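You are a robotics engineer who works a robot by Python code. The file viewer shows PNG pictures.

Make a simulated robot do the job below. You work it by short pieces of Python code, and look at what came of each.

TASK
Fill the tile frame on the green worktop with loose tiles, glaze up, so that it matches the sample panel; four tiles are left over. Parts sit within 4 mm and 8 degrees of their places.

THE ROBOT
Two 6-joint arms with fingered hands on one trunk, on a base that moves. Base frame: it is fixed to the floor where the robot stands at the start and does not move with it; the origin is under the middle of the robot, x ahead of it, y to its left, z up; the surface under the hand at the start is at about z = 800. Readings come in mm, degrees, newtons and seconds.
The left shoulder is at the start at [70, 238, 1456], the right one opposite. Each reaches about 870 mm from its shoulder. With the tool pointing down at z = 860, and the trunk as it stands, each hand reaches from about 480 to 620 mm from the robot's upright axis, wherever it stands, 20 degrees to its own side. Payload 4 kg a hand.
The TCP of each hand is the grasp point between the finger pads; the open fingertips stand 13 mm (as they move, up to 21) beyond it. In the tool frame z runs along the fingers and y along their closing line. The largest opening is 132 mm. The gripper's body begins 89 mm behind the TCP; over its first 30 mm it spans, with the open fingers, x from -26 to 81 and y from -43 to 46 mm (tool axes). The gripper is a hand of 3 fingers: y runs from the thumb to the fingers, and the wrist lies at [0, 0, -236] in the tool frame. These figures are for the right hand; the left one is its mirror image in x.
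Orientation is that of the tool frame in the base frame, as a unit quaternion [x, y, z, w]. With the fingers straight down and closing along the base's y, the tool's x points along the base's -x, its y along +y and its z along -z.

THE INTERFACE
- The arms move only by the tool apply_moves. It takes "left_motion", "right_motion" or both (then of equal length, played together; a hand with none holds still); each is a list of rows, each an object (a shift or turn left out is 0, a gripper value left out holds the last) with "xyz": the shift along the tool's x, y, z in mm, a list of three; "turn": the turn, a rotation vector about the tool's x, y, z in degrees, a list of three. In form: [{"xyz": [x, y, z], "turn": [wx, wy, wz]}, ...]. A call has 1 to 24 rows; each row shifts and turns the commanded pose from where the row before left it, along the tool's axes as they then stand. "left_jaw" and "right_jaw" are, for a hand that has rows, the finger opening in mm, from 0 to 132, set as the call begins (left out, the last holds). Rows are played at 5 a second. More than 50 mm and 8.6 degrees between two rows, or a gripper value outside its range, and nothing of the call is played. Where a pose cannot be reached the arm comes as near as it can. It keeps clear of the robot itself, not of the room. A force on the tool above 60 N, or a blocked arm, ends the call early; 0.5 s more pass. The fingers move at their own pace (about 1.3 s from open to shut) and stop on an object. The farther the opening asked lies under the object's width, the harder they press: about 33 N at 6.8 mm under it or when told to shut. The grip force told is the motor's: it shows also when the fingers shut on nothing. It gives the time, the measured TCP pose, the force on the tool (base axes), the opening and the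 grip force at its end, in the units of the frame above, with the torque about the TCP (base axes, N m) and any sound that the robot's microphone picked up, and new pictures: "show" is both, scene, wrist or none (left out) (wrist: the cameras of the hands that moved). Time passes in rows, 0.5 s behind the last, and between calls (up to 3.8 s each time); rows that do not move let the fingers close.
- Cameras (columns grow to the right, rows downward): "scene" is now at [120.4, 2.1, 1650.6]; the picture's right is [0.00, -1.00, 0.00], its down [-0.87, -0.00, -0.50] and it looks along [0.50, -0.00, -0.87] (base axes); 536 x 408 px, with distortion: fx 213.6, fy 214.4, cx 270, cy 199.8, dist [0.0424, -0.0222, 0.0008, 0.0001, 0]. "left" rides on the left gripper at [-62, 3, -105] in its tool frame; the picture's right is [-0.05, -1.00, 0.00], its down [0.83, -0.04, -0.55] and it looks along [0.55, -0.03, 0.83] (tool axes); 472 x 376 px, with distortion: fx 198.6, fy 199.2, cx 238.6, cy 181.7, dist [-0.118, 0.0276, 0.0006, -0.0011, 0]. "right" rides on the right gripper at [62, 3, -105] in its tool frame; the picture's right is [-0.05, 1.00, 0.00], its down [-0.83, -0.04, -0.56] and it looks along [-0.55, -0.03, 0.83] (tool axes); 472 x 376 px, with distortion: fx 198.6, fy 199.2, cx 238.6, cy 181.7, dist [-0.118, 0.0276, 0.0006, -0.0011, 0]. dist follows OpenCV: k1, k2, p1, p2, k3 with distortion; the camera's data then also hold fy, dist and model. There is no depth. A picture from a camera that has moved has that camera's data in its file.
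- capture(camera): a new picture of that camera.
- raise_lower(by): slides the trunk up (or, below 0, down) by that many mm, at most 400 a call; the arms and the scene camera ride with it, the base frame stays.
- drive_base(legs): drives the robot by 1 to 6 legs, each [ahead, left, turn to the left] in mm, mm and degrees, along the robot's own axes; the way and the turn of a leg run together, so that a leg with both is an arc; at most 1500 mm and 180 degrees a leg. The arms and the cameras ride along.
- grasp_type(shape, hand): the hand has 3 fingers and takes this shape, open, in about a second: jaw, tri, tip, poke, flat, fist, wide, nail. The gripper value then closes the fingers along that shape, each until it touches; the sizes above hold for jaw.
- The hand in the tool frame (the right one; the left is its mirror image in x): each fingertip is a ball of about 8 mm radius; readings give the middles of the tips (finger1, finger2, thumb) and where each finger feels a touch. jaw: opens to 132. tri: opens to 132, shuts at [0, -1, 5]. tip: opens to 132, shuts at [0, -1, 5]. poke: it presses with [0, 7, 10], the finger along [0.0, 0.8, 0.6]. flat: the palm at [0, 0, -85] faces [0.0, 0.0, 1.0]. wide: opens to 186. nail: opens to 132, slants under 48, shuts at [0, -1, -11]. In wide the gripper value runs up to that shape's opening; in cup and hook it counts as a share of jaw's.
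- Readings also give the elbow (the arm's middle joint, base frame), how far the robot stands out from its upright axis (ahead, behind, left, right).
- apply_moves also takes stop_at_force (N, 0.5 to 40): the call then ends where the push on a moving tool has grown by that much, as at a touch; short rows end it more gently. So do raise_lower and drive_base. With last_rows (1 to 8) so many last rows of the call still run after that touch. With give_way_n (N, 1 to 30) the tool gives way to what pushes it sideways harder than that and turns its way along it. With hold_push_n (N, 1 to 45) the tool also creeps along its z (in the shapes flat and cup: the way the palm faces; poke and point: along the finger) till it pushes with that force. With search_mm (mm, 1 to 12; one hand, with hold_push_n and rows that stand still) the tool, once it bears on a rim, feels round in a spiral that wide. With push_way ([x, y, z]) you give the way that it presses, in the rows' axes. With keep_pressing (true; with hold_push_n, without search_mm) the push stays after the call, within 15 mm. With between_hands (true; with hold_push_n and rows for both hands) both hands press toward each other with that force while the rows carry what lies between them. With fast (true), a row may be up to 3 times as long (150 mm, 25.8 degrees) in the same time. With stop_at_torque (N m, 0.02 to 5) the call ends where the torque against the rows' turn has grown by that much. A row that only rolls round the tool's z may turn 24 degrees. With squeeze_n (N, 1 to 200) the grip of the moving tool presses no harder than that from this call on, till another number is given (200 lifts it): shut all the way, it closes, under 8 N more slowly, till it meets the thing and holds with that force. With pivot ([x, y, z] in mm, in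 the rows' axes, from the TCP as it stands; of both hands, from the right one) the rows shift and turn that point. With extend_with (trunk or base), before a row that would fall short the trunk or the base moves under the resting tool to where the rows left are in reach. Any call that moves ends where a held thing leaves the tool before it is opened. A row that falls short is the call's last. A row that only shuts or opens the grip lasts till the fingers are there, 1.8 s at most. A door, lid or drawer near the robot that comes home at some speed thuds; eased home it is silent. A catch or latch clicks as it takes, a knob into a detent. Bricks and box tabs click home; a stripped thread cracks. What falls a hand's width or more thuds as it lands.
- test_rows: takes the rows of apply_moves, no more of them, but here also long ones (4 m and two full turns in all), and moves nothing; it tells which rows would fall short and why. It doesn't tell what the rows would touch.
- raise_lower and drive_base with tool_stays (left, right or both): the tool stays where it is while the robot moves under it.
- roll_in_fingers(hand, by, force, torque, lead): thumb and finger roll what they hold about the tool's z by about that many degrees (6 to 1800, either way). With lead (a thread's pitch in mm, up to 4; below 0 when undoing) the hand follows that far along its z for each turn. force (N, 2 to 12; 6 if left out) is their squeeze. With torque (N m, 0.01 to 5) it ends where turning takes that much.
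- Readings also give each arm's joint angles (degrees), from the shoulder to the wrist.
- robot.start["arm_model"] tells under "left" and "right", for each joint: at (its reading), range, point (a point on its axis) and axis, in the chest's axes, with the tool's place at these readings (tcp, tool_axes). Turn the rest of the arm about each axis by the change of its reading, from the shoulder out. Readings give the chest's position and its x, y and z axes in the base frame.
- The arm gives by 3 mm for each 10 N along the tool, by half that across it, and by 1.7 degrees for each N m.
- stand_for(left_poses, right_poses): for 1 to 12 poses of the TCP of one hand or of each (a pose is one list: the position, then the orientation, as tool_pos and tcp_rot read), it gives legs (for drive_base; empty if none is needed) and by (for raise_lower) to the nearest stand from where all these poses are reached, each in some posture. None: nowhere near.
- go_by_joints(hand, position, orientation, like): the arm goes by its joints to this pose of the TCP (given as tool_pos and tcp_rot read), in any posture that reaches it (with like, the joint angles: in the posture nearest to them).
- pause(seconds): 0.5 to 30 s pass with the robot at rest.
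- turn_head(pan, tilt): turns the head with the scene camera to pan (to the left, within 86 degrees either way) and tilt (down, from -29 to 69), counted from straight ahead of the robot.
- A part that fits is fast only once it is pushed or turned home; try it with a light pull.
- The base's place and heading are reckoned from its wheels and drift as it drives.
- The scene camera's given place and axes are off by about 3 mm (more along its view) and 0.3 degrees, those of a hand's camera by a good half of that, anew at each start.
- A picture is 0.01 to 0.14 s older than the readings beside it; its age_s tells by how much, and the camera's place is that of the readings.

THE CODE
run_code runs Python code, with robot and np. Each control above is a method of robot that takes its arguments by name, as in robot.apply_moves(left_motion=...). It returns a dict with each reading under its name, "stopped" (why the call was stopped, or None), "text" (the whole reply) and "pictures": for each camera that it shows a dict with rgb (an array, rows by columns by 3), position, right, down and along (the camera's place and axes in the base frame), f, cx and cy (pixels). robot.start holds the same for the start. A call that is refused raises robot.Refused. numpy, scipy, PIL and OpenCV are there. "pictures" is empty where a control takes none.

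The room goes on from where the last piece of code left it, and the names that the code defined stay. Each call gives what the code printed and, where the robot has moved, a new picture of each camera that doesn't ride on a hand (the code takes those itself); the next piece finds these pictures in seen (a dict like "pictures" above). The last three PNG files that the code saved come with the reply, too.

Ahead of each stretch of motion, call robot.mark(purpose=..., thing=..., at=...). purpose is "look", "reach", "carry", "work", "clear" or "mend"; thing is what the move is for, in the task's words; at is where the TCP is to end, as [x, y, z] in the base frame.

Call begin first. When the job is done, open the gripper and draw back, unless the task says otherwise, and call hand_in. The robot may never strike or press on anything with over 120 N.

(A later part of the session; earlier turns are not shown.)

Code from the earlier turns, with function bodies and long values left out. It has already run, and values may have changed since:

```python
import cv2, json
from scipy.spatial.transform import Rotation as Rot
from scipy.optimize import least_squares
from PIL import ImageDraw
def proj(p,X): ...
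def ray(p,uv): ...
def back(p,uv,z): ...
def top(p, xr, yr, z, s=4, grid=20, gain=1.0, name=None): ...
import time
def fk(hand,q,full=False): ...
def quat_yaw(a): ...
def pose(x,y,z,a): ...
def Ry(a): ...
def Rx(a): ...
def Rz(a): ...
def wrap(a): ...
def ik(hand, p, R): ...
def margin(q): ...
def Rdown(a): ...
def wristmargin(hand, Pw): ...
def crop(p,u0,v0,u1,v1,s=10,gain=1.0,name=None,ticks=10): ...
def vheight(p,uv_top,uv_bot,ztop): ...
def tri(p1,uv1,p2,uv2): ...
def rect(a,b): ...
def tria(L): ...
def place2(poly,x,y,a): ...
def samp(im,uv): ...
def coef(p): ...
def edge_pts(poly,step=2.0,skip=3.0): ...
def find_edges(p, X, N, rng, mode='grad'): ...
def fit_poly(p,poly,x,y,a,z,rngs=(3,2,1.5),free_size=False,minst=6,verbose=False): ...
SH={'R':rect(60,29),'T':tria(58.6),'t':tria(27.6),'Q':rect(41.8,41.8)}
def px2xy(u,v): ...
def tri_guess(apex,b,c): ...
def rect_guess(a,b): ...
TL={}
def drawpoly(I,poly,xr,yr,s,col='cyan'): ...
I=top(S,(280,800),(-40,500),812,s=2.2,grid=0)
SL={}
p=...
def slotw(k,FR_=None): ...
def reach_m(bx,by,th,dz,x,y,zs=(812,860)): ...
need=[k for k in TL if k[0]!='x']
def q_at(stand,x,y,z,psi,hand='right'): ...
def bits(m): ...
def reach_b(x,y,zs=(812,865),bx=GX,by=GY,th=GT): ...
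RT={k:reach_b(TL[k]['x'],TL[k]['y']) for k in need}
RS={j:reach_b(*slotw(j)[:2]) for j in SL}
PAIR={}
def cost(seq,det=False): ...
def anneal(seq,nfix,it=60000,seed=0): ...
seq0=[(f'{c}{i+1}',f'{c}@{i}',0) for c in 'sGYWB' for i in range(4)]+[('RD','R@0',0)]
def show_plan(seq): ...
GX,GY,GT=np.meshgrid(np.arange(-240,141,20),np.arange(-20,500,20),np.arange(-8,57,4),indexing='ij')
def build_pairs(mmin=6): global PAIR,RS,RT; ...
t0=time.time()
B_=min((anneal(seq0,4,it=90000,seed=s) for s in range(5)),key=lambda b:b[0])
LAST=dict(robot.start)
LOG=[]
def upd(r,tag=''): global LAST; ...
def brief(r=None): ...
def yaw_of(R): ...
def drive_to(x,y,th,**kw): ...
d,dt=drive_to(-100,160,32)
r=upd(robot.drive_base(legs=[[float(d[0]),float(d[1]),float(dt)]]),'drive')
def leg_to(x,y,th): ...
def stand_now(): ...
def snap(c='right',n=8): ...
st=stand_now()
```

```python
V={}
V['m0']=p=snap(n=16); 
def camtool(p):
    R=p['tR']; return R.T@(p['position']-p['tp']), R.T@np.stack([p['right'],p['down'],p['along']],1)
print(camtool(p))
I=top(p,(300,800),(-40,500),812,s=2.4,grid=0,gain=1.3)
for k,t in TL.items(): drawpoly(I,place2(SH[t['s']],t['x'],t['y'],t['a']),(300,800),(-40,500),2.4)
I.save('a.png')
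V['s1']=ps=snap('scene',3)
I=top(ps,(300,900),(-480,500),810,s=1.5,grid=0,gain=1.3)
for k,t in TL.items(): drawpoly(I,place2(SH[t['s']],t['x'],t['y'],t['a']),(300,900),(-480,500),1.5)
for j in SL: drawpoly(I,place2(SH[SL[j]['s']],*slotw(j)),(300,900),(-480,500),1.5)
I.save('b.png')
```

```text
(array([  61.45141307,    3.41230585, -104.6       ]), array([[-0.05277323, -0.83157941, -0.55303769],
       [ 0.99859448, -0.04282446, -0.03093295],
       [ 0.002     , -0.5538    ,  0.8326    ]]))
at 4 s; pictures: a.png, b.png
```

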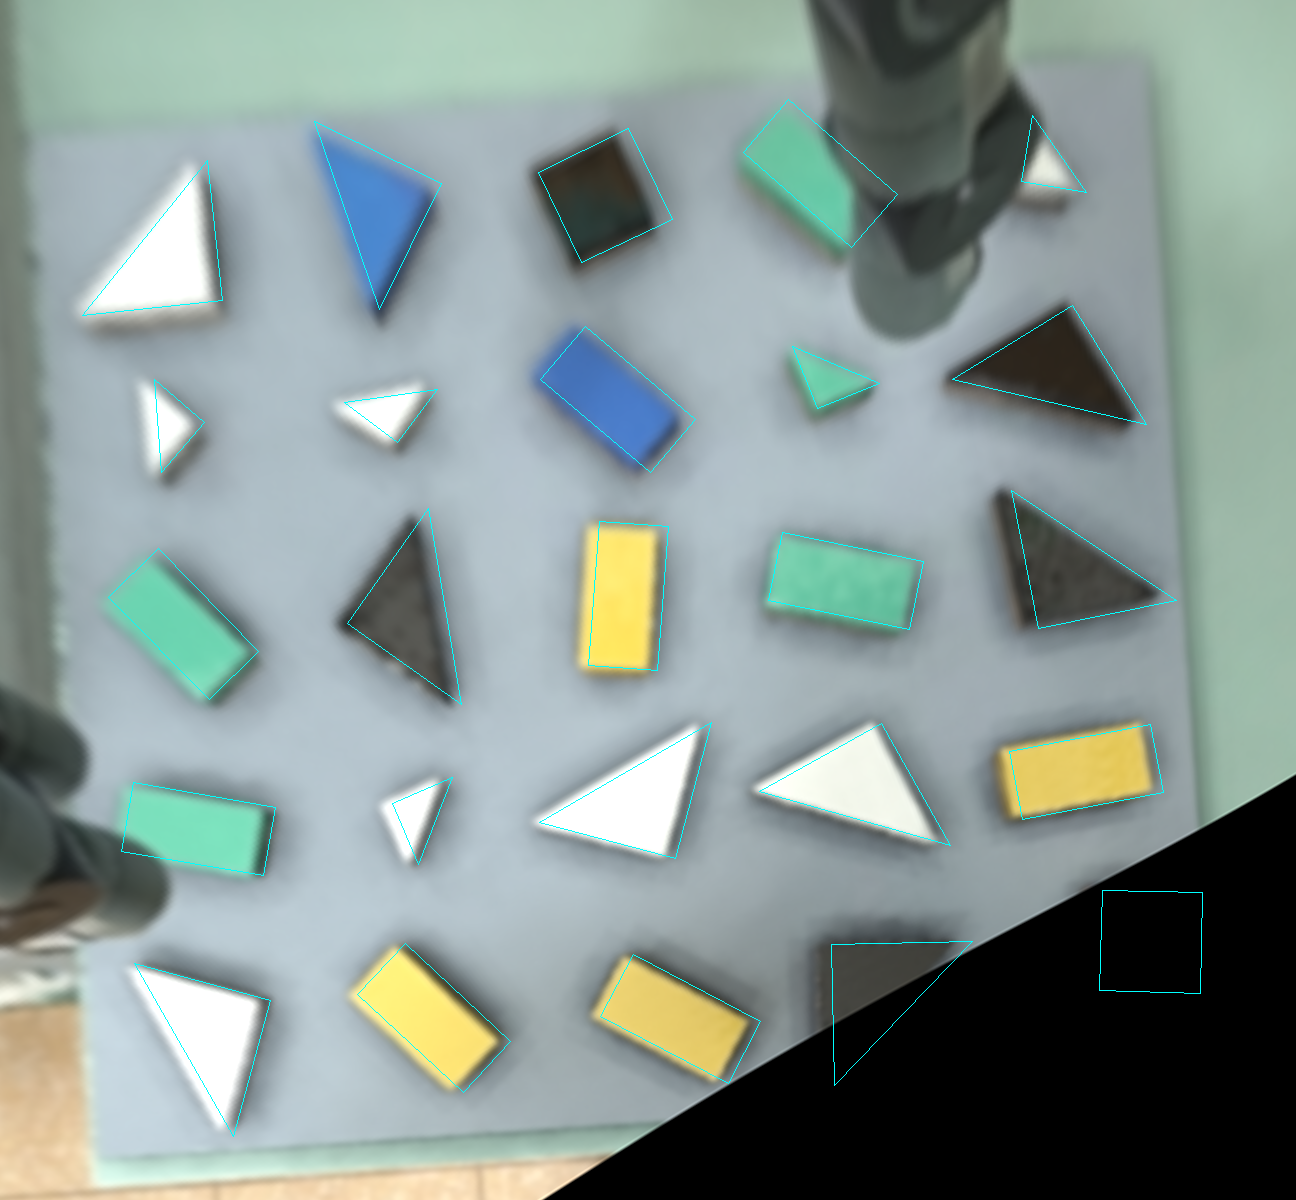

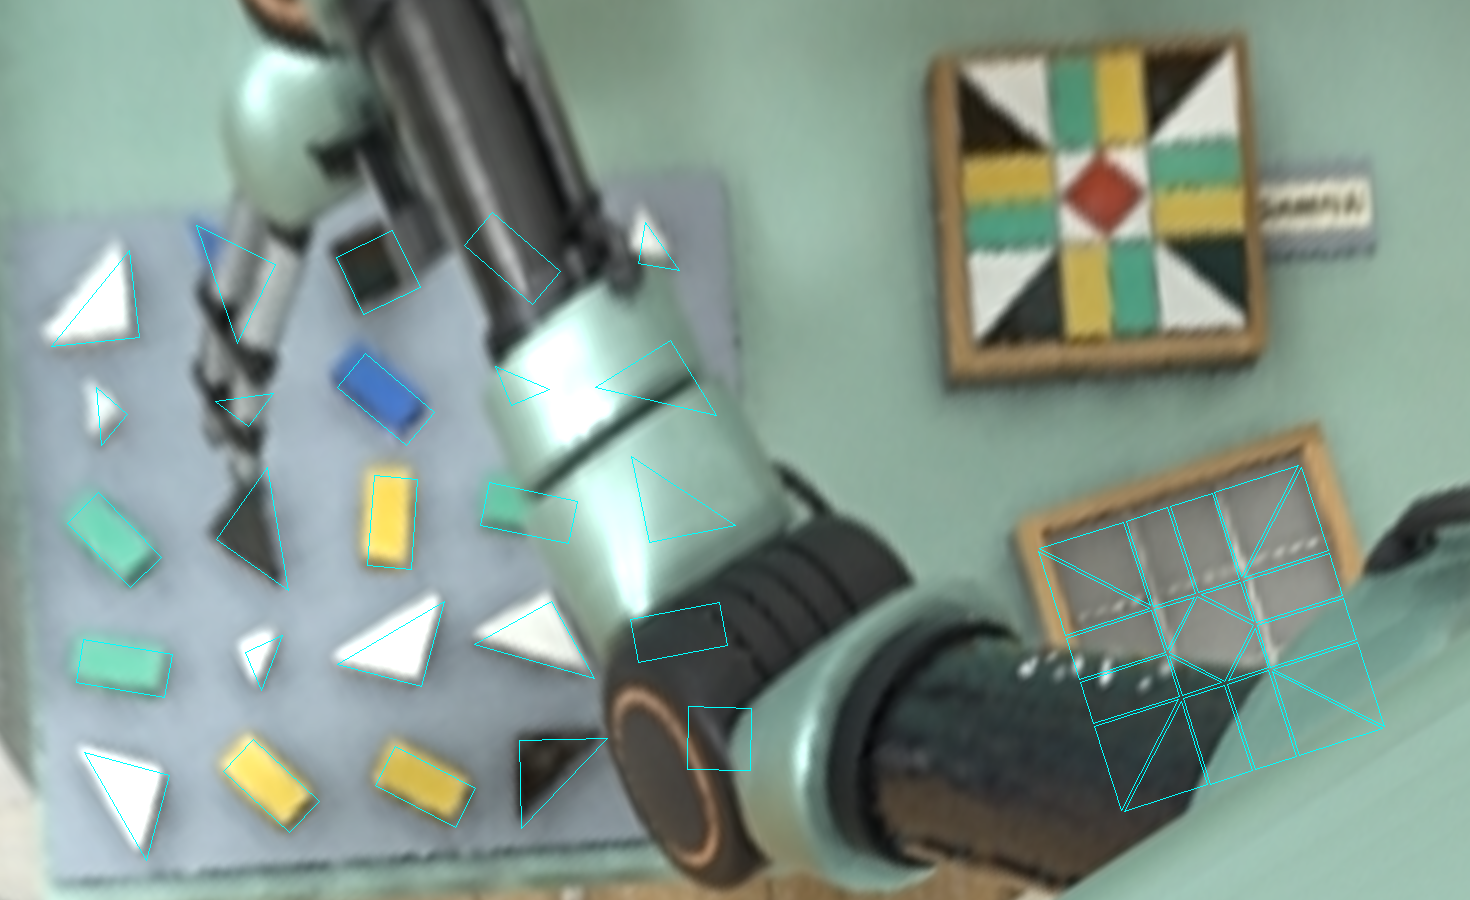

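```python
def rigid2(Aa,Bb):
    ca,cb=Aa.mean(0),Bb.mean(0); a=Aa-ca; b=Bb-cb; th=np.degrees(np.arctan2((a[:,0]*b[:,1]-a[:,1]*b[:,0]).sum(),(a*b).sum()))
    t=cb-place2(ca[None],0,0,th)[0]; return t[0],t[1],th
fits={}
for k,t in TL.items():
    if k in('RD','B4','G1','s1'): continue
    par,per,n=fit_poly(p,SH[t['s']],t['x']+.5,t['y']+3.5,t['a'],812,rngs=(2,1.5,1.0),minst=6); fits[k]=par[:3]; print(k,(par[:3]-[t['x'],t['y'],t['a']]).round(1),par[:3].round(1),per,n)
ks=list(fits); T=rigid2(np.array([[TL[k]['x'],TL[k]['y']] for k in ks]),np.array([fits[k][:2] for k in ks])); print(T)
for k,t in TL.items():
    if k in fits: t['x'],t['y'],t['a']=fits[k]
    else: t['x'],t['y']=place2(np.array([[t['x'],t['y']]]),*T)[0]; t['a']+=T[2]
for z in (812,865):
    st=(-95,165,32,-50); print(q_at(st,TL['s4']['x'],TL['s4']['y'],z,-21).round(1), q_at(st,*slotw('s@1')[:2],z,63).round(1))
```

```text
W1 [-0.9  4.4  0.3] [ 691.3  433.1 -218.6] [0.18, 0.38, 0.31] 92
W2 [0.1 4.4 0.3] [ 466.1  236.9 -239.5] [-0.01, -0.0, -0.13] 93
W3 [ 0.3  4.3 -0.7] [ 472.4  144.3 -106.4] [0.01, -0.0, 0.0] 93
W4 [-0.1  4.4 -0. ] [ 369.3  415.6 -150.3] [0.01, -0.01, 0.01] 93
B1 [ 1.   3.4 -1. ] [ 647.    62.8 -104.1] [0.04, 2.16, 0.05] 56
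B2 [0.8 3.6 0.7] [561.9  55.5  57. ] [0.05, -0.01, -0.19] 67
B3 [0.1 4.5 1.4] [545.1 332.6  11.1] [0.78, 0.17, 0.2] 90
s2 [-0.3  4.9  0.6] [ 622.6  432.7 -174.8] [0.27, 0.36, 1.43] 38
s3 [-0.7  3.9  6.5] [ 627.7  340.1 -255.5] [0.24, 1.59, 0.23] 37
s4 [-0.4  4.5  0.5] [460.  329.  -20.5] [0.31, 0.24, 0.31] 39
G2 [-0.8  3.4  1.4] [557.1 150.9  79.5] [-0.01, -0.05, -0.0, -1.41] 71
G3 [-1.7  3.7  2.1] [538.3 427.2  46.5] [-0.44, -0.24, -0.37, -1.33] 80
G4 [-0.9  4.6  0.4] [453.6 421.8  80.6] [-0.14, -0.18, -0.04, -1.35] 70
Y1 [ 0.6  4.3 -0.2] [478.9  51.6 100.6] [0.01, -0.28, -0.01, -0.56] 80
Y2 [-0.8  4.5  0.9] [550.9 242.5  -3.4] [-0.03, -0.33, -0.07, -0.81] 80
Y3 [-0.8  3.9  0.1] [375.1 322.9  47.1] [-0.01, None, 0.01, 0.03] 68
Y4 [-0.2  4.  -0.1] [375.2 220.4  62.2] [0.13, -1.0, 0.11, -0.07] 76
xB [-2.3  3.  -0.4] [ 712.5  345.4 -161.3] [-0.45, -0.31, -1.39] 91
xb [0.9 4.4 0.6] [634.5 246.9  50.4] [-0.15, 1.78, -0.09, 0.19] 63
xQ [-0.8  6.1 -1.4] [717.6 253.9  24.4] [-1.82, 2.38, -0.23, 0.12] 55
xg [-0.   1.3  1.8] [641.9 155.5  68.8] [-0.1, -0.11, 0.02] 36
(np.float64(0.2094044143307201), np.float64(2.976207738858477), np.float64(0.1132324419282715))
[ 32.1  -8.3   0.   43.3  -7.3 -75.8 -30.8] [ -23.4   58.6    0.    57.4   76.4  -53.6 -155.8]
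[ 28.7  -9.3   0.   58.6  -8.2 -87.6 -32.2] [ -42.3   74.2    0.    69.8   93.4  -45.5 -148.7]
at 4 s; pictures: none, as the robot has not moved
```

```python
def cur():
    return np.array(LAST['right_tool_pos'],float),Rot.from_quat(LAST['right_tcp_rot']).as_matrix()
def rows_from(P0,R0,Ps,Rs):
    rows=[]
    for P1,R1 in zip(Ps,Rs):
        rows.append({'xyz':[float(v) for v in R0.T@(P1-P0)],'turn':[float(v) for v in Rot.from_matrix(R0.T@R1).as_rotvec(degrees=True)]}); P0,R0=P1,R1
    return rows
def ease(n,acc=0.25):
    t=(np.arange(n)+.5)/n; v=np.minimum(1,np.minimum(t,1-t)/acc); v=np.sin(v*np.pi/2); return np.cumsum(v)/v.sum()
def plan_arc(P0,R0,P1,psi0,psi1,ztop=None,vmax=46,wmax=8.3,nmin=4):
    # smooth path: rises first, travels, comes down; psi unwrapped
    D=np.linalg.norm((P1-P0)[:2]); u=np.linspace(0,1,400)
    if ztop is None:
        C=P0+u[:,None]*(P1-P0); h=u
    else:
        # quintic bezier in (s,z): vertical start and end
        from math import comb
        cs=[0,0,0.12,0.88,1,1]; cz=[P0[2],ztop,ztop,ztop,ztop,P1[2]]
        Bz=np.stack([comb(5,i)*u**i*(1-u)**(5-i) for i in range(6)],1); h=Bz@cs
        C=P0+h[:,None]*(P1-P0); C[:,2]=Bz@cz
    ds=np.maximum(np.linalg.norm(np.diff(C,axis=0),axis=1)/vmax,abs(np.diff(h))*abs(psi1-psi0)/wmax)
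    if ztop is not None: ds=np.maximum(ds,abs(np.diff(C[:,2]))/14)
    s=np.r_[0,np.cumsum(ds)]
    for n in range(max(nmin,int(s[-1])),60):
        e=ease(n,acc=min(0.5,2.5/n))
        if np.diff(np.r_[0,e]).max()*s[-1]<=1: break
    uu=np.interp(e*s[-1],s,u); Ps=np.stack([np.interp(uu,u,C[:,k]) for k in range(3)],1); hh=np.interp(uu,u,h)
    E=Rot.from_matrix(R0@Rdown(psi0).T).as_rotvec()
    Rs=[Rot.from_rotvec(E*(1-a)).as_matrix()@Rdown(psi0+(psi1-psi0)*b) for a,b in zip(e,hh)]
    return Ps,Rs,psi0+(psi1-psi0)*hh
def check_path(Ps,psis):
    st=stand_now(); Q=[]
    for P,a in zip(Ps,psis):
        q=q_at(st,*P,a)
        if q is None: return None
        Q.append(q)
    Q=np.array(Q); m=np.array([margin(q) for q in Q]).min(0); jump=abs(np.diff(Q,axis=0)).max() if len(Q)>1 else 0
    return m.round(0),round(jump,1)
def tcp_for(shape,x,y,psi):
    off={'T':2.55,'t':-1.1}.get(shape,0.)+0.5
    return np.array([x,y])+off*np.array([-np.sin(np.radians(psi)),np.cos(np.radians(psi))])
robot.mark(purpose='reach',thing='small white triangle tile',at=[460,329,850])
r=upd(robot.drive_base(legs=[leg_to(-95,165,32)]),'drive'); brief(); print(r['robot x, y, heading'])
V['m1']=snap(); print(camtool(V['m1'])[0])
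t=TL['s4']; P0,R0=cur(); P1=np.r_[tcp_for('t',t['x'],t['y'],t['a']),862]
Ps,Rs,psis=plan_arc(P0,R0,P1,yaw_of(R0),t['a']); print(len(Ps),check_path(Ps,psis))
rows=rows_from(P0,R0,Ps,Rs); print(robot.test_rows(right_motion=rows)['text'])
r=upd(robot.apply_moves(right_motion=rows,right_jaw=28),'hover'); brief(); print(P1,t['a'])
V['h0']=p=snap(); print(camtool(p)[0]); crop(p,0,0,472,376,s=3,name='a.png',ticks=20)
```

```text
t=5.5 stop=None pos=[515.3, 275.3, 1025.7] yaw=31.80 zax=[-0.16 -0.28] F=[-0.5, -0.5, 0.1] w=132.1 gf=0.0 tips=[[11.7, 74.6, 4.5], [-12.3, 74.1, 5.3], [0.0, -75.4, 3.8]] q=[34.3, -1.3, 0.0, 81.1, -1.2, -115.4, -89.8] chest=[-91.8, 168.8, 1405.7]
[-94.8, 160.0, 31.9]
[  61.35326468    3.88459054 -106.20921274]
9 (array([ 95.,  13.,  99.,  55., 156.,   3.,  85.]), np.float64(8.1))
every row is in reach
right fingertips at the last pose, as now bent (base frame): [[473.0, 400.0, 860.0], [496.0, 392.0, 860.0], [432.0, 256.0, 861.0]]
t=8.4 stop=None pos=[457.9, 327.2, 865.4] yaw=-20.73 zax=[0.15 0.2 ] F=[0.9, -0.5, -1.5] w=28.6 gf=0.1 tips=[[11.1, 21.3, 4.8], [-12.5, 21.1, 5.0], [0.5, -22.9, 3.8]] q=[26.7, -9.5, 0.0, 62.2, -8.3, -88.8, -33.1] chest=[-94.2, 167.8, 1404.7]
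[459.76288243 328.45135265 862.        ] -20.519505468056742
[  61.05248331    2.20395169 -104.76772823]
at 8 s; pictures: scene, a.png
```

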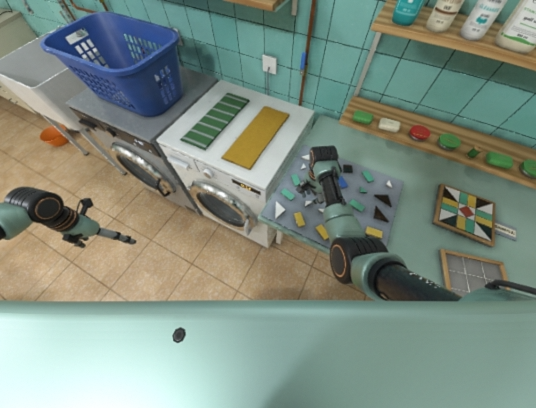

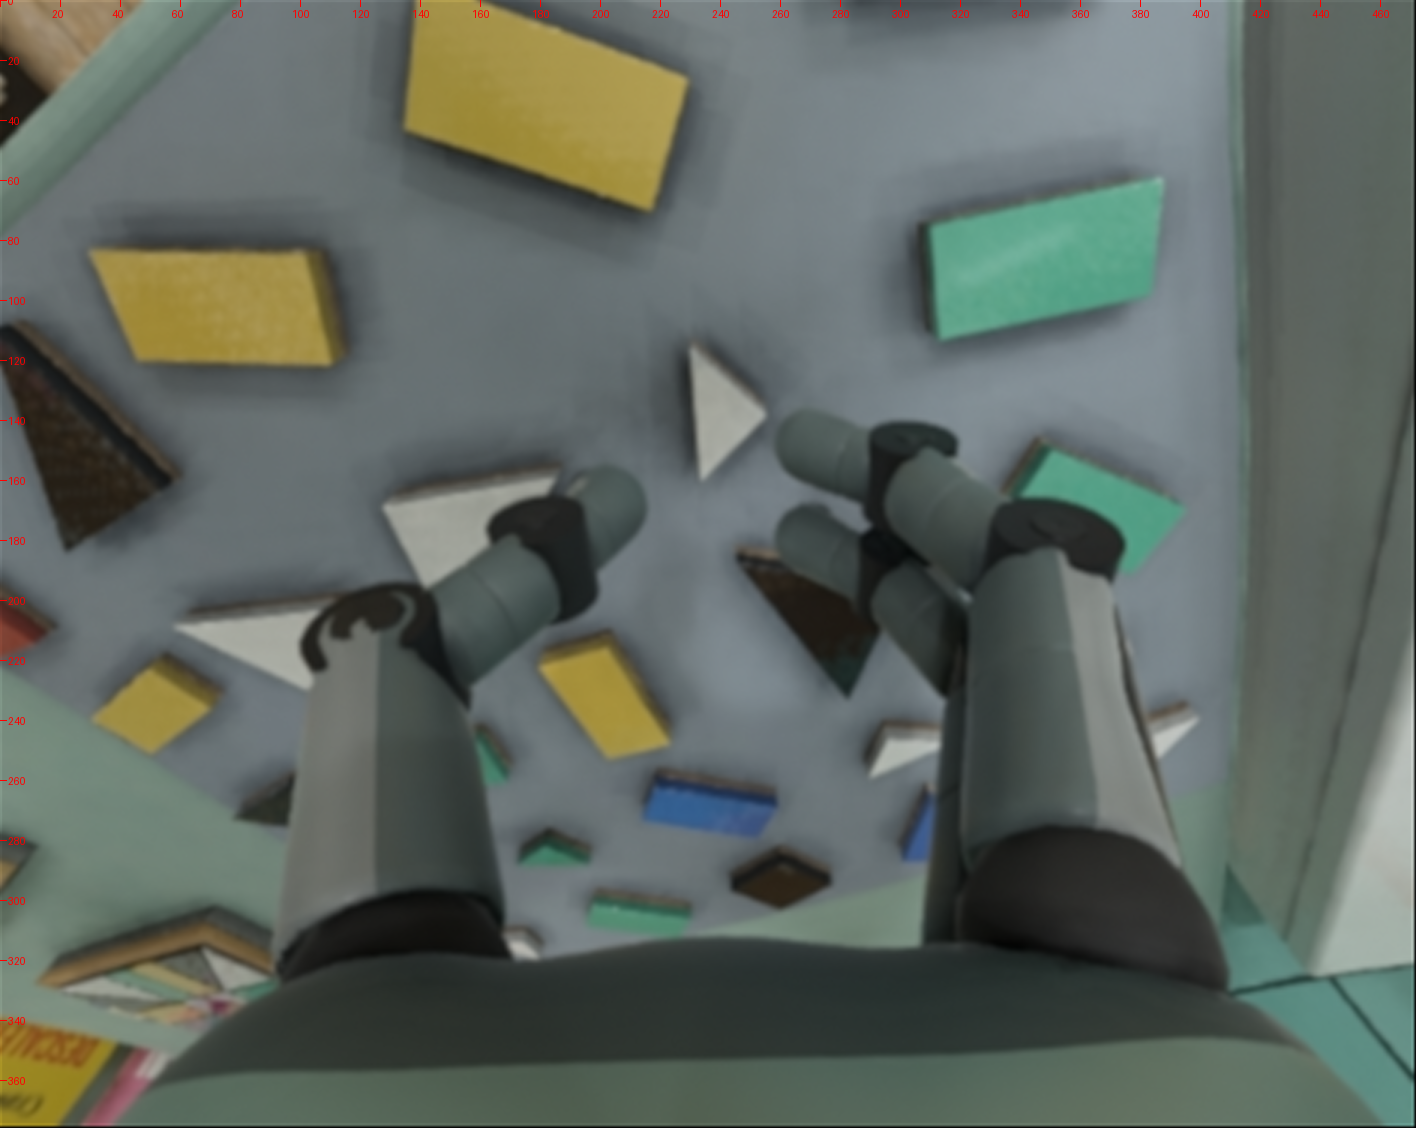

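```python
from scipy.ndimage import spline_filter, map_coordinates
GAM=1.0
def coef(p):
    if p.get('gam')!=GAM:
        im=255*(np.clip(p['rgb'].astype(float),0,255)/255)**GAM
        p['co']=np.stack([spline_filter(im[...,k],3) for k in range(3)],-1); p['gam']=GAM
    return p['co']
def camR(p):
    M=np.stack([p['right'],p['down'],p['along']],1); u,_,vt=np.linalg.svd(M); return u@vt
def with_cam(p,pos,R):
    coef(p); q=dict(p); q['position']=pos; q['right'],q['down'],q['along']=R[:,0],R[:,1],R[:,2]; return q
def finger_mask(p,uv):
    # rough silhouettes of the own fingers in the hand camera
    if 'tips' not in p: return np.zeros(len(uv),bool)
    if 'fm' not in p:
        pc=dict(p); pc['position']=CAMP; pc['right'],pc['down'],pc['along']=CAMR.T
        M=np.zeros((376,472),np.uint8); M[308:]=1
        for tp in p['tips']:
            sg=np.sign(tp[1]) if abs(tp[1])>0 else 1; ay=abs(tp[1]); x=round(tp[0]/12)*12
            ch=[(tp,8.5),(np.array([x,sg*(0.72*ay+21),-10.-0.06*ay]),11.5),(np.array([x,sg*(0.45*ay+42),-33]),13),(np.array([x,sg*36,-85]),14)]
            for (a,ra),(b,rb) in zip(ch,ch[1:]):
                for s in np.linspace(0,1,12):
                    c=a+(b-a)*s; rr=ra+(rb-ra)*s; u=proj(pc,c); dd=np.linalg.norm(c-CAMP)
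                    if u[0]>-500: cv2.circle(M,(int(round(u[0])),int(round(u[1]))),int(np.ceil(rr/dd*205+2.5)),1,-1)
        p['fm']=M>0
    u=np.clip(np.round(uv).astype(int),0,[471,375]); return p['fm'][u[:,1],u[:,0]]
CT=[camtool(V[k]) for k in V if k[0] in 'mh']
CAMP=np.mean([c[0] for c in CT],0); CAMR=Rot.from_matrix([c[1] for c in CT]).mean().as_matrix(); print(CAMP,CAMR.round(4))
def edge_obs(p,poly,x,y,a,z,rng=1.5,th=10.,step=2.,skip=3.,minst=5):
    pts,ns,ids=edge_pts(poly,step,skip); X=np.c_[place2(pts,x,y,a),np.full(len(pts),z)]; N=np.c_[place2(ns,0,0,a),np.zeros(len(pts))]
    d,st,k=find_edges(p,X,N,rng); c=p['position']-X; side=(c*N).sum(1)/c[:,2]*th*k   # px width of the visible side
    E=X+d[:,None]*N; uv=proj(p,E)
    ok=(st>minst)&~finger_mask(p,uv)&((side<0.4)|(side>3.5))&(k>0.45)
    return dict(pts=pts[ok],ns=ns[ok],ids=ids[ok],uv=uv[ok],k=k[ok],side=side[ok],st=st[ok],d=d[ok])
for k in ['m1','h0']:
    p=V[k]; finger_mask(p,np.zeros((1,2)))
    im=np.clip(p['rgb']*1.3,0,255); im[p['fm']]=im[p['fm']]*[1,.6,.6]; q=dict(p); q['rgb']=im
    I=crop(q,0,0,472,376,s=3,ticks=20); d=ImageDraw.Draw(I)
    for tp in p['tips']:
        u=proj(p,p['tp']+p['tR']@tp)*3; d.ellipse([u[0]-2,u[1]-2,u[0]+2,u[1]+2],fill='yellow')
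    for kk,t in TL.items():
        u=proj(p,np.c_[place2(SH[t['s']],t['x'],t['y'],t['a']),np.full(len(SH[t['s']]),812)])*3
        if u.min()>-500: d.line([tuple(v) for v in u]+[tuple(u[0])],fill='cyan')
    I.save(k+'.png')
```

```text
[  61.28572035    3.16694936 -105.19231366] [[-5.290e-02 -8.305e-01 -5.544e-01]
 [ 9.986e-01 -4.370e-02 -2.980e-02]
 [ 6.000e-04 -5.552e-01  8.317e-01]]
at 8 s; pictures: m1.png, h0.png
```

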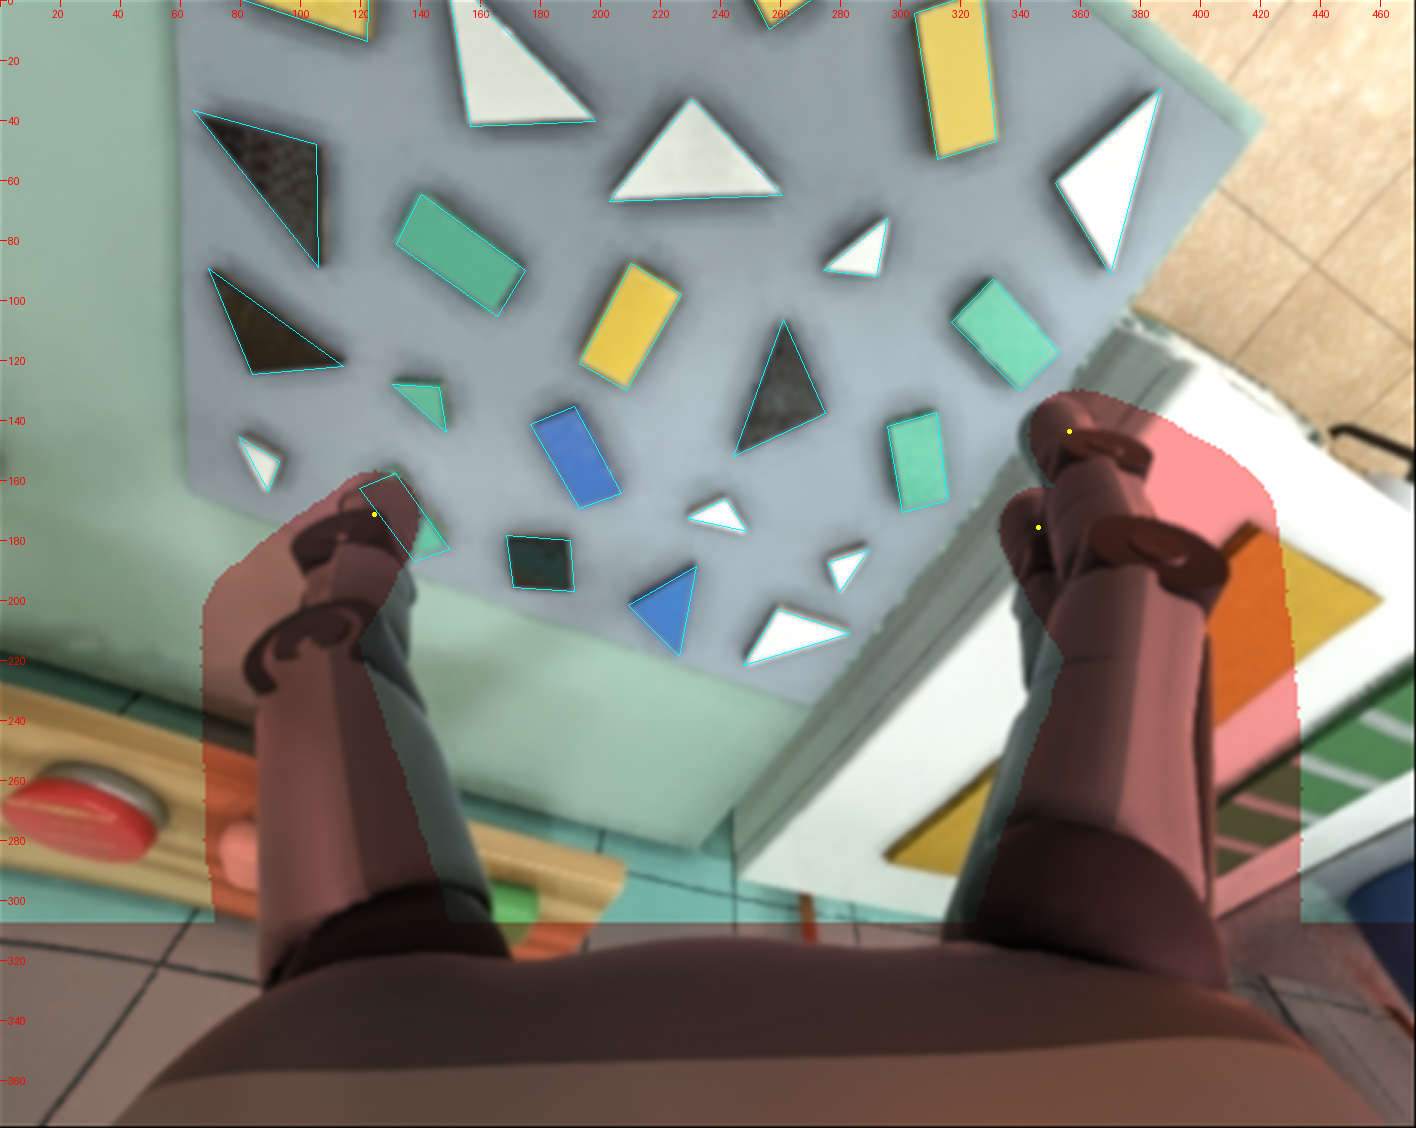

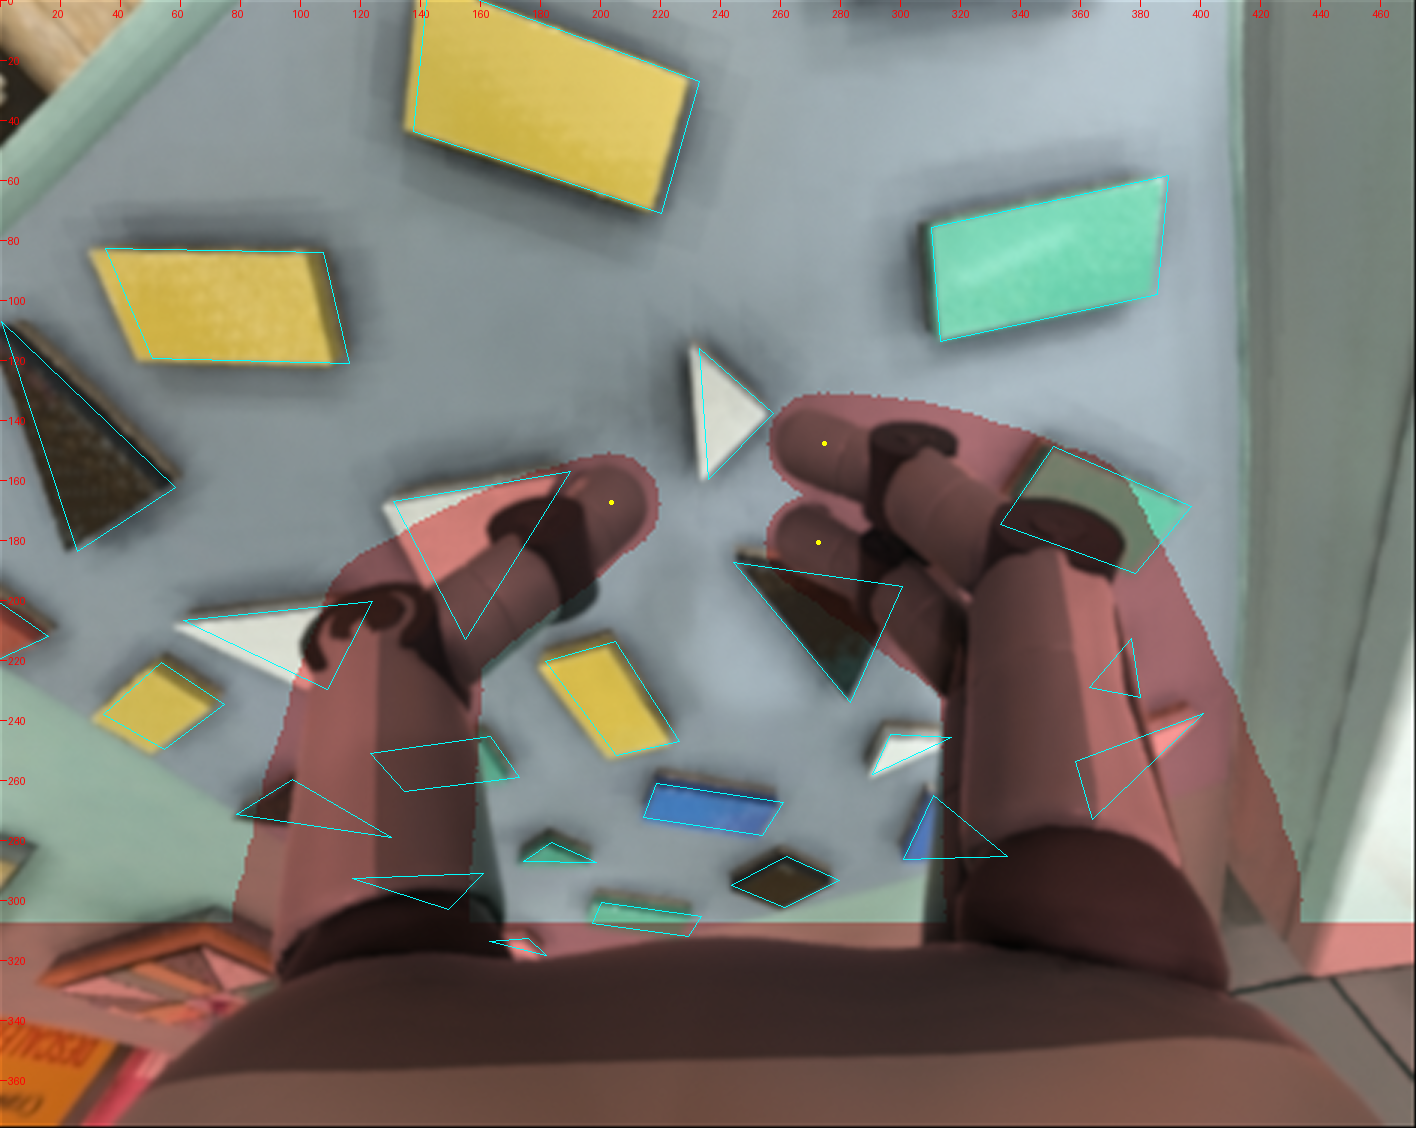

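```python
def pcam():
    pc=dict(V['h0']); pc['position']=CAMP; pc['right'],pc['down'],pc['along']=CAMR.T; return pc
def onx(uv,x):
    d=ray(pcam(),uv)[0]; return (CAMP+d*(x-CAMP[0])/d[0]).round(1)
print([onx(u,21) for u in [(305,146),(352,176),(369,150),(385,183)]],[onx(u,9) for u in [(176,172),(120,204),(114,177),(102,210)]])
def finger_mask(p,uv):
    if 'tips' not in p: return np.zeros(len(uv),bool)
    if p.get('fmv')!=2:
        pc=pcam(); M=np.zeros((376,472),np.uint8); M[308:]=1
        for tp in p['tips']:
            sg=np.sign(tp[1]) if abs(tp[1])>0 else 1; ay=abs(tp[1]); x=round(tp[0]/12)*12
            ch=[(tp,8.3),(np.array([x,sg*(0.66*ay+21),-8.-0.1*ay]),11.5),(np.array([x,sg*(0.27*ay+43),-34.-0.1*ay]),13),(np.array([x,sg*30,-88]),14.5)]
            for (a,ra),(b,rb) in zip(ch,ch[1:]):
                for s in np.linspace(0,1,14):
                    c=a+(b-a)*s; rr=ra+(rb-ra)*s; u=proj(pc,c); dd=np.linalg.norm(c-CAMP)
                    if u[0]>-500: cv2.circle(M,(int(round(u[0])),int(round(u[1]))),int(np.ceil(rr/dd*205+2.5)),1,-1)
        p['fm']=M>0; p['fmv']=2
    u=np.clip(np.round(uv).astype(int),0,[471,375]); return p['fm'][u[:,1],u[:,0]]
def bundle(views,keys,TLx,z=812.,rounds=((4,),(2,),(1.3,),(1.3,)),dv0=None,verbose=True):
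    nv,nt=len(views),len(keys)
    cls=sorted({k[0] for k in keys})
    x=np.r_[np.zeros(6*nv) if dv0 is None else np.ravel(dv0),np.ravel([[TLx[k]['x'],TLx[k]['y'],TLx[k]['a']] for k in keys]),np.zeros(len(cls)),z]
    def cam(i,x):
        d=x[6*i:6*i+6]; return with_cam(views[i],views[i]['position']+d[:3],Rot.from_rotvec(d[3:],degrees=True).as_matrix()@camR(views[i]))
    for p in views: finger_mask(p,np.zeros((1,2)))
    for (rng,) in rounds:
        O=[]
        for i in range(nv):
            c=cam(i,x); L=[]
            for j,k in enumerate(keys):
                o=edge_obs(c,SH[TLx[k]['s']],*x[6*nv+3*j:6*nv+3*j+3],x[-1],rng=rng)
                if k[0]=='B' or k=='xQ':
                    m=o['side']<0.4; o={a:b[m] for a,b in o.items()}
                if len(o['k']): L.append((j,o))
            uv=np.vstack([o['uv'] for j,o in L]); d=ray(views[i],uv)@np.linalg.inv(np.stack([views[i]['right'],views[i]['down'],views[i]['along']]))
            O.append(dict(d=d,j=np.concatenate([np.full(len(o['k']),j) for j,o in L]),pts=np.vstack([o['pts'] for j,o in L]),ns=np.vstack([o['ns'] for j,o in L]),k=np.concatenate([o['k'] for j,o in L]),side=np.concatenate([o['side'] for j,o in L])))
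        ci=np.array([cls.index(k[0]) for k in keys]); x0=x.copy()
        def res(x,split=False):
            out=[]; Tt=x[6*nv:6*nv+3*nt].reshape(-1,3); so=x[6*nv+3*nt:-1]
            for i,o in enumerate(O):
                dv=x[6*i:6*i+6]; pos=views[i]['position']+dv[:3]; D=o['d']@(Rot.from_rotvec(dv[3:],degrees=True).as_matrix()@camR(views[i])).T
                E=pos[:2]+D[:,:2]*((x[-1]-pos[2])/D[:,2])[:,None]-Tt[o['j'],:2]; a=np.radians(Tt[o['j'],2]); c,s=np.cos(a),np.sin(a)
                El=np.stack([c*E[:,0]+s*E[:,1],-s*E[:,0]+c*E[:,1]],1)
                out.append((((El-o['pts'])*o['ns']).sum(1)*o['k']-so[ci[o['j']]]))
            if split: return out
            return np.concatenate(out+[(x[:6*nv].reshape(-1,6)*[.05,.05,.05,.2,.2,.2]).ravel(),0.01*(x-x0)[6*nv:]])
        s=least_squares(res,x,loss='cauchy',f_scale=0.25,max_nfev=25); x=s.x
    if verbose:
        print('z',x[-1].round(2),'px bias',dict(zip(cls,x[6*nv+3*nt:-1].round(2))))
        for i,r in enumerate(res(x,True)): print(i,x[6*i:6*i+6].round(2),len(r),'mad',np.median(abs(r)).round(3),'side-visible bias',np.median(r[O[i]['side']>3]).round(2) if (O[i]['side']>3).any() else None)
    return x,[cam(i,x) for i in range(nv)]
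keys=[k for k in TL if k[0]!='x']
for GAM in (1.0,2.2):
    x,cams=bundle([V['m0'],V['m1'],V['h0']],keys,TL)
```

```text
[array([ 21. ,  33.6, -15.8]), array([ 21. ,  43.8, -44.2]), array([ 21. ,  63.2, -22.5]), array([ 21. ,  53.9, -49.7])] [array([  9. , -33.3, -14.8]), array([  9. , -52.4, -40.4]), array([  9. , -68.5, -16.6]), array([  9. , -59.1, -44.1])]
z 802.33 px bias {'B': np.float64(-0.15), 'G': np.float64(0.18), 'R': np.float64(1.62), 'W': np.float64(0.4), 'Y': np.float64(0.35), 's': np.float64(0.52)}
0 [-1.48 -3.07  1.71  0.35 -0.23 -0.04] 583 mad 0.058 side-visible bias None
1 [ 2.3  -0.24  0.84  0.18 -0.05 -0.04] 579 mad 0.053 side-visible bias -0.12
2 [-0.57  5.56 -7.23  0.18 -0.43  0.11] 533 mad 0.056 side-visible bias -0.05
z 802.97 px bias {'B': np.float64(0.21), 'G': np.float64(0.06), 'R': np.float64(0.61), 'W': np.float64(0.09), 'Y': np.float64(0.08), 's': np.float64(0.23)}
0 [-1.46 -2.79  1.69  0.43 -0.2  -0.03] 575 mad 0.074 side-visible bias None
1 [ 2.04 -0.41  0.93  0.33 -0.06 -0.04] 577 mad 0.071 side-visible bias 0.01
2 [-0.48  5.92 -6.55  0.27 -0.37  0.11] 533 mad 0.065 side-visible bias 0.02
at 8 s; pictures: none, as the robot has not moved
```

```python
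GAM=1.5
def pose_from_cam(p):
    R=camR(p)@CAMR.T; return p['position']-R@CAMP,R
p=V['h0']; t=TL['s4']
par,per,n=fit_poly(p,SH['t'],t['x'],t['y']-2,t['a'],815,rngs=(3,2,1.5)); print(par,per,n)
Pc,Rc=pose_from_cam(p); print(Pc,yaw_of(Rc),np.degrees(Rc[:2,2]))
P0=(Pc+p['tp'])/2; R0=Rc; P1=np.r_[tcp_for('t',*par[:3]),827]
Ps,Rs,psis=plan_arc(P0,R0,P1,yaw_of(R0),par[2],vmax=12); print(len(Ps),P1)
robot.mark(purpose='reach',thing='small white triangle tile',at=[float(P1[0]),float(P1[1]),818])
r=upd(robot.apply_moves(right_motion=rows_from(P0,R0,Ps,Rs)),'down'); brief()
V['h1']=p=snap(); print(camtool(p)[0],pose_from_cam(p)[0])
def show(p,name='a.png',box=(120,40,360,260),s=6,polys=(),gain=1.3):
    I=crop(p,*box,s=s,ticks=20,gain=gain); d=ImageDraw.Draw(I); o=np.array(box[:2])
    for P,z,col in polys:
        P=np.vstack([P,P[:1]]); Q=np.vstack([np.linspace(a,b,8) for a,b in zip(P,P[1:])]); u=(proj(p,np.c_[Q,np.full(len(Q),z)])-o)*s
        if u.min()>-3000: d.line([tuple(v) for v in u],fill=col)
    if name: I.save(name)
    return I
show(p,polys=[(place2(SH['t'],*par[:3]),815,'cyan')])
```

```text
[458.26328802 327.37716716 -20.63864565   0.        ] [0.19, 0.14, 0.19] 39
[457.80563513 326.29790446 864.96787499] -20.74329720325264 [0.17130195 0.25389968]
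5 [458.05180426 326.81567395 827.        ]
t=9.8 stop=None pos=[458.3, 326.7, 827.3] yaw=-20.51 zax=[0. 0.] F=[-0.4, -0.1, 0.4] w=28.9 gf=0.1 tips=[[13.2, 22.1, 5.5], [-12.3, 21.7, 4.7], [0.5, -22.9, 3.8]] q=[28.7, -8.9, 0.0, 52.1, -7.8, -81.1, -32.2] chest=[-94.1, 167.9, 1404.7]
[  61.80631398    3.68097166 -104.9       ] [458.02428164 327.32087801 827.03470238]
at 10 s; pictures: scene, a.png
```

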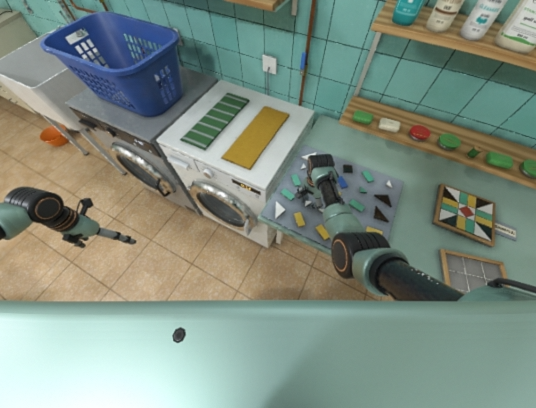

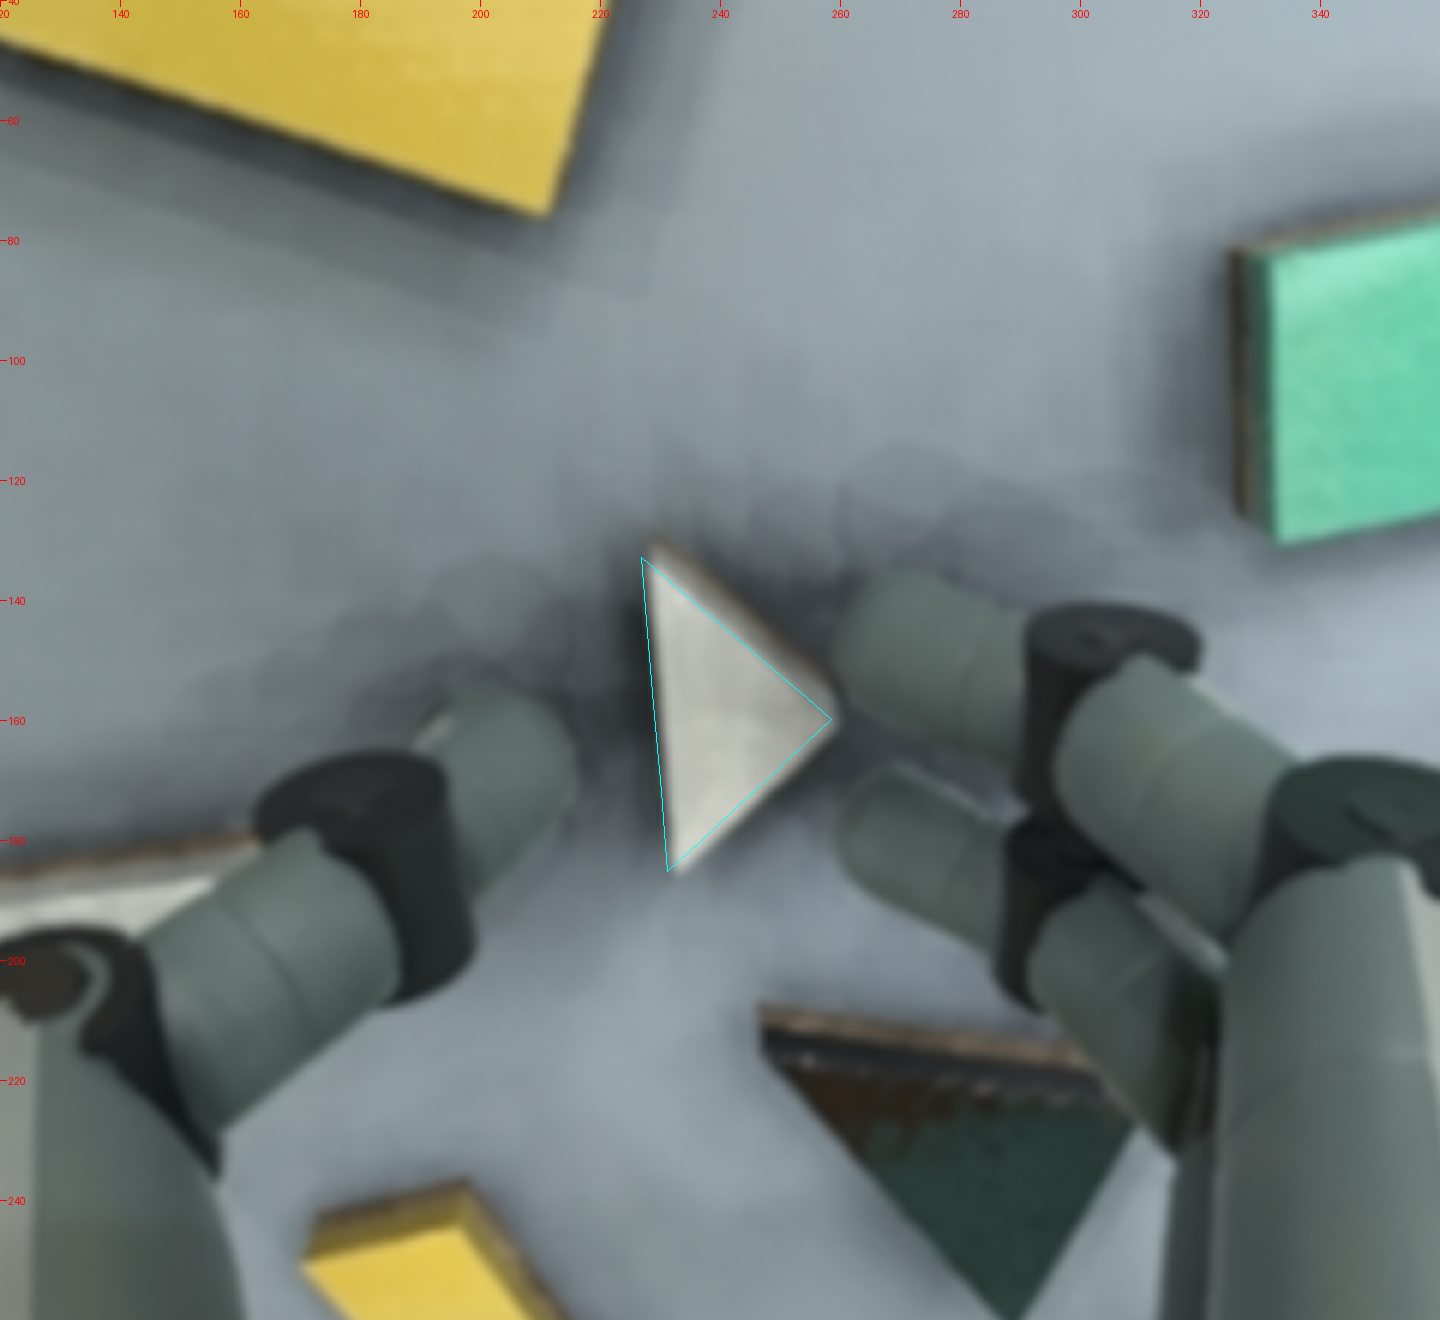

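```python
rows=[{'xyz':[0,0,2]}]*2+[{'xyz':[0,0,1.0]}]*12
r=upd(robot.apply_moves(right_motion=rows,stop_at_force=2.5),'touch'); print(r['text'])
V['h2']=p=snap(); print(camtool(p)[0],pose_from_cam(p)[0])
show(p,polys=[(place2(SH['t'],*par[:3]),815,'cyan')])
```

```text
clock: 11.6
left_tool_pos: [-70.3, 781.7, 954.4]
left_tcp_rot: [-0.273, 0.962, -0.002, 0.0]
left_contact_force: [0.0, 0.5, -0.4]
left_moment: [-0.01, -0.02, 0.01]
left_gripper_width: 131.8
left_gripper_force: 0.0
left_shape: jaw
left_fingertips: [[-12.3, 73.9, 6.1], [12.3, 74.1, 5.2], [-0.6, -74.8, 4.3]]
left_joint angles: [-29.7, 79.8, 0.0, 103.2, 73.0, -63.4, 104.5]
left_elbow: [-332.9, 669.2, 1342.7]
right_tool_pos: [459.2, 326.3, 822.3]
right_tcp_rot: [0.178, 0.984, 0.0, 0.0]
right_contact_force: [0.9, 0.1, 1.0]
right_moment: [-0.03, -0.03, -0.02]
right_gripper_width: 29.4
right_gripper_force: 0.1
right_shape: jaw
right_fingertips: [[13.2, 22.1, 5.5], [-12.3, 21.7, 4.7], [0.5, -22.9, 3.8]]
right_joint angles: [29.2, -8.7, 0.0, 50.4, -7.7, -79.9, -32.1]
right_elbow: [215.6, 135.5, 1142.3]
right joints allow a turn about the tool's z of: [200.0, -140.0]
trunk travel left (down, up): [-851.0, 89.0]
robot x, y, heading: [-95.0, 159.8, 31.9]
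stands out: [618.0, 271.0, 620.0, 298.0]
chest position: [-94.1, 167.9, 1404.7]
chest axes: [[0.8501, 0.5266, -0.0021], [-0.5266, 0.8501, -0.0014], [0.0011, 0.0023, 1.0]]
head pan, tilt: [0.1, 60.0]
stopped in row 6 (right hand): the force on the tool changed by as much as was asked; the commanded pose now lies on the row's line, as far along as the tool got
[  62.36901934    2.61637658 -104.7       ] [458.11387273 326.35762448 821.82788329]
at 12 s; pictures: scene, a.png
```

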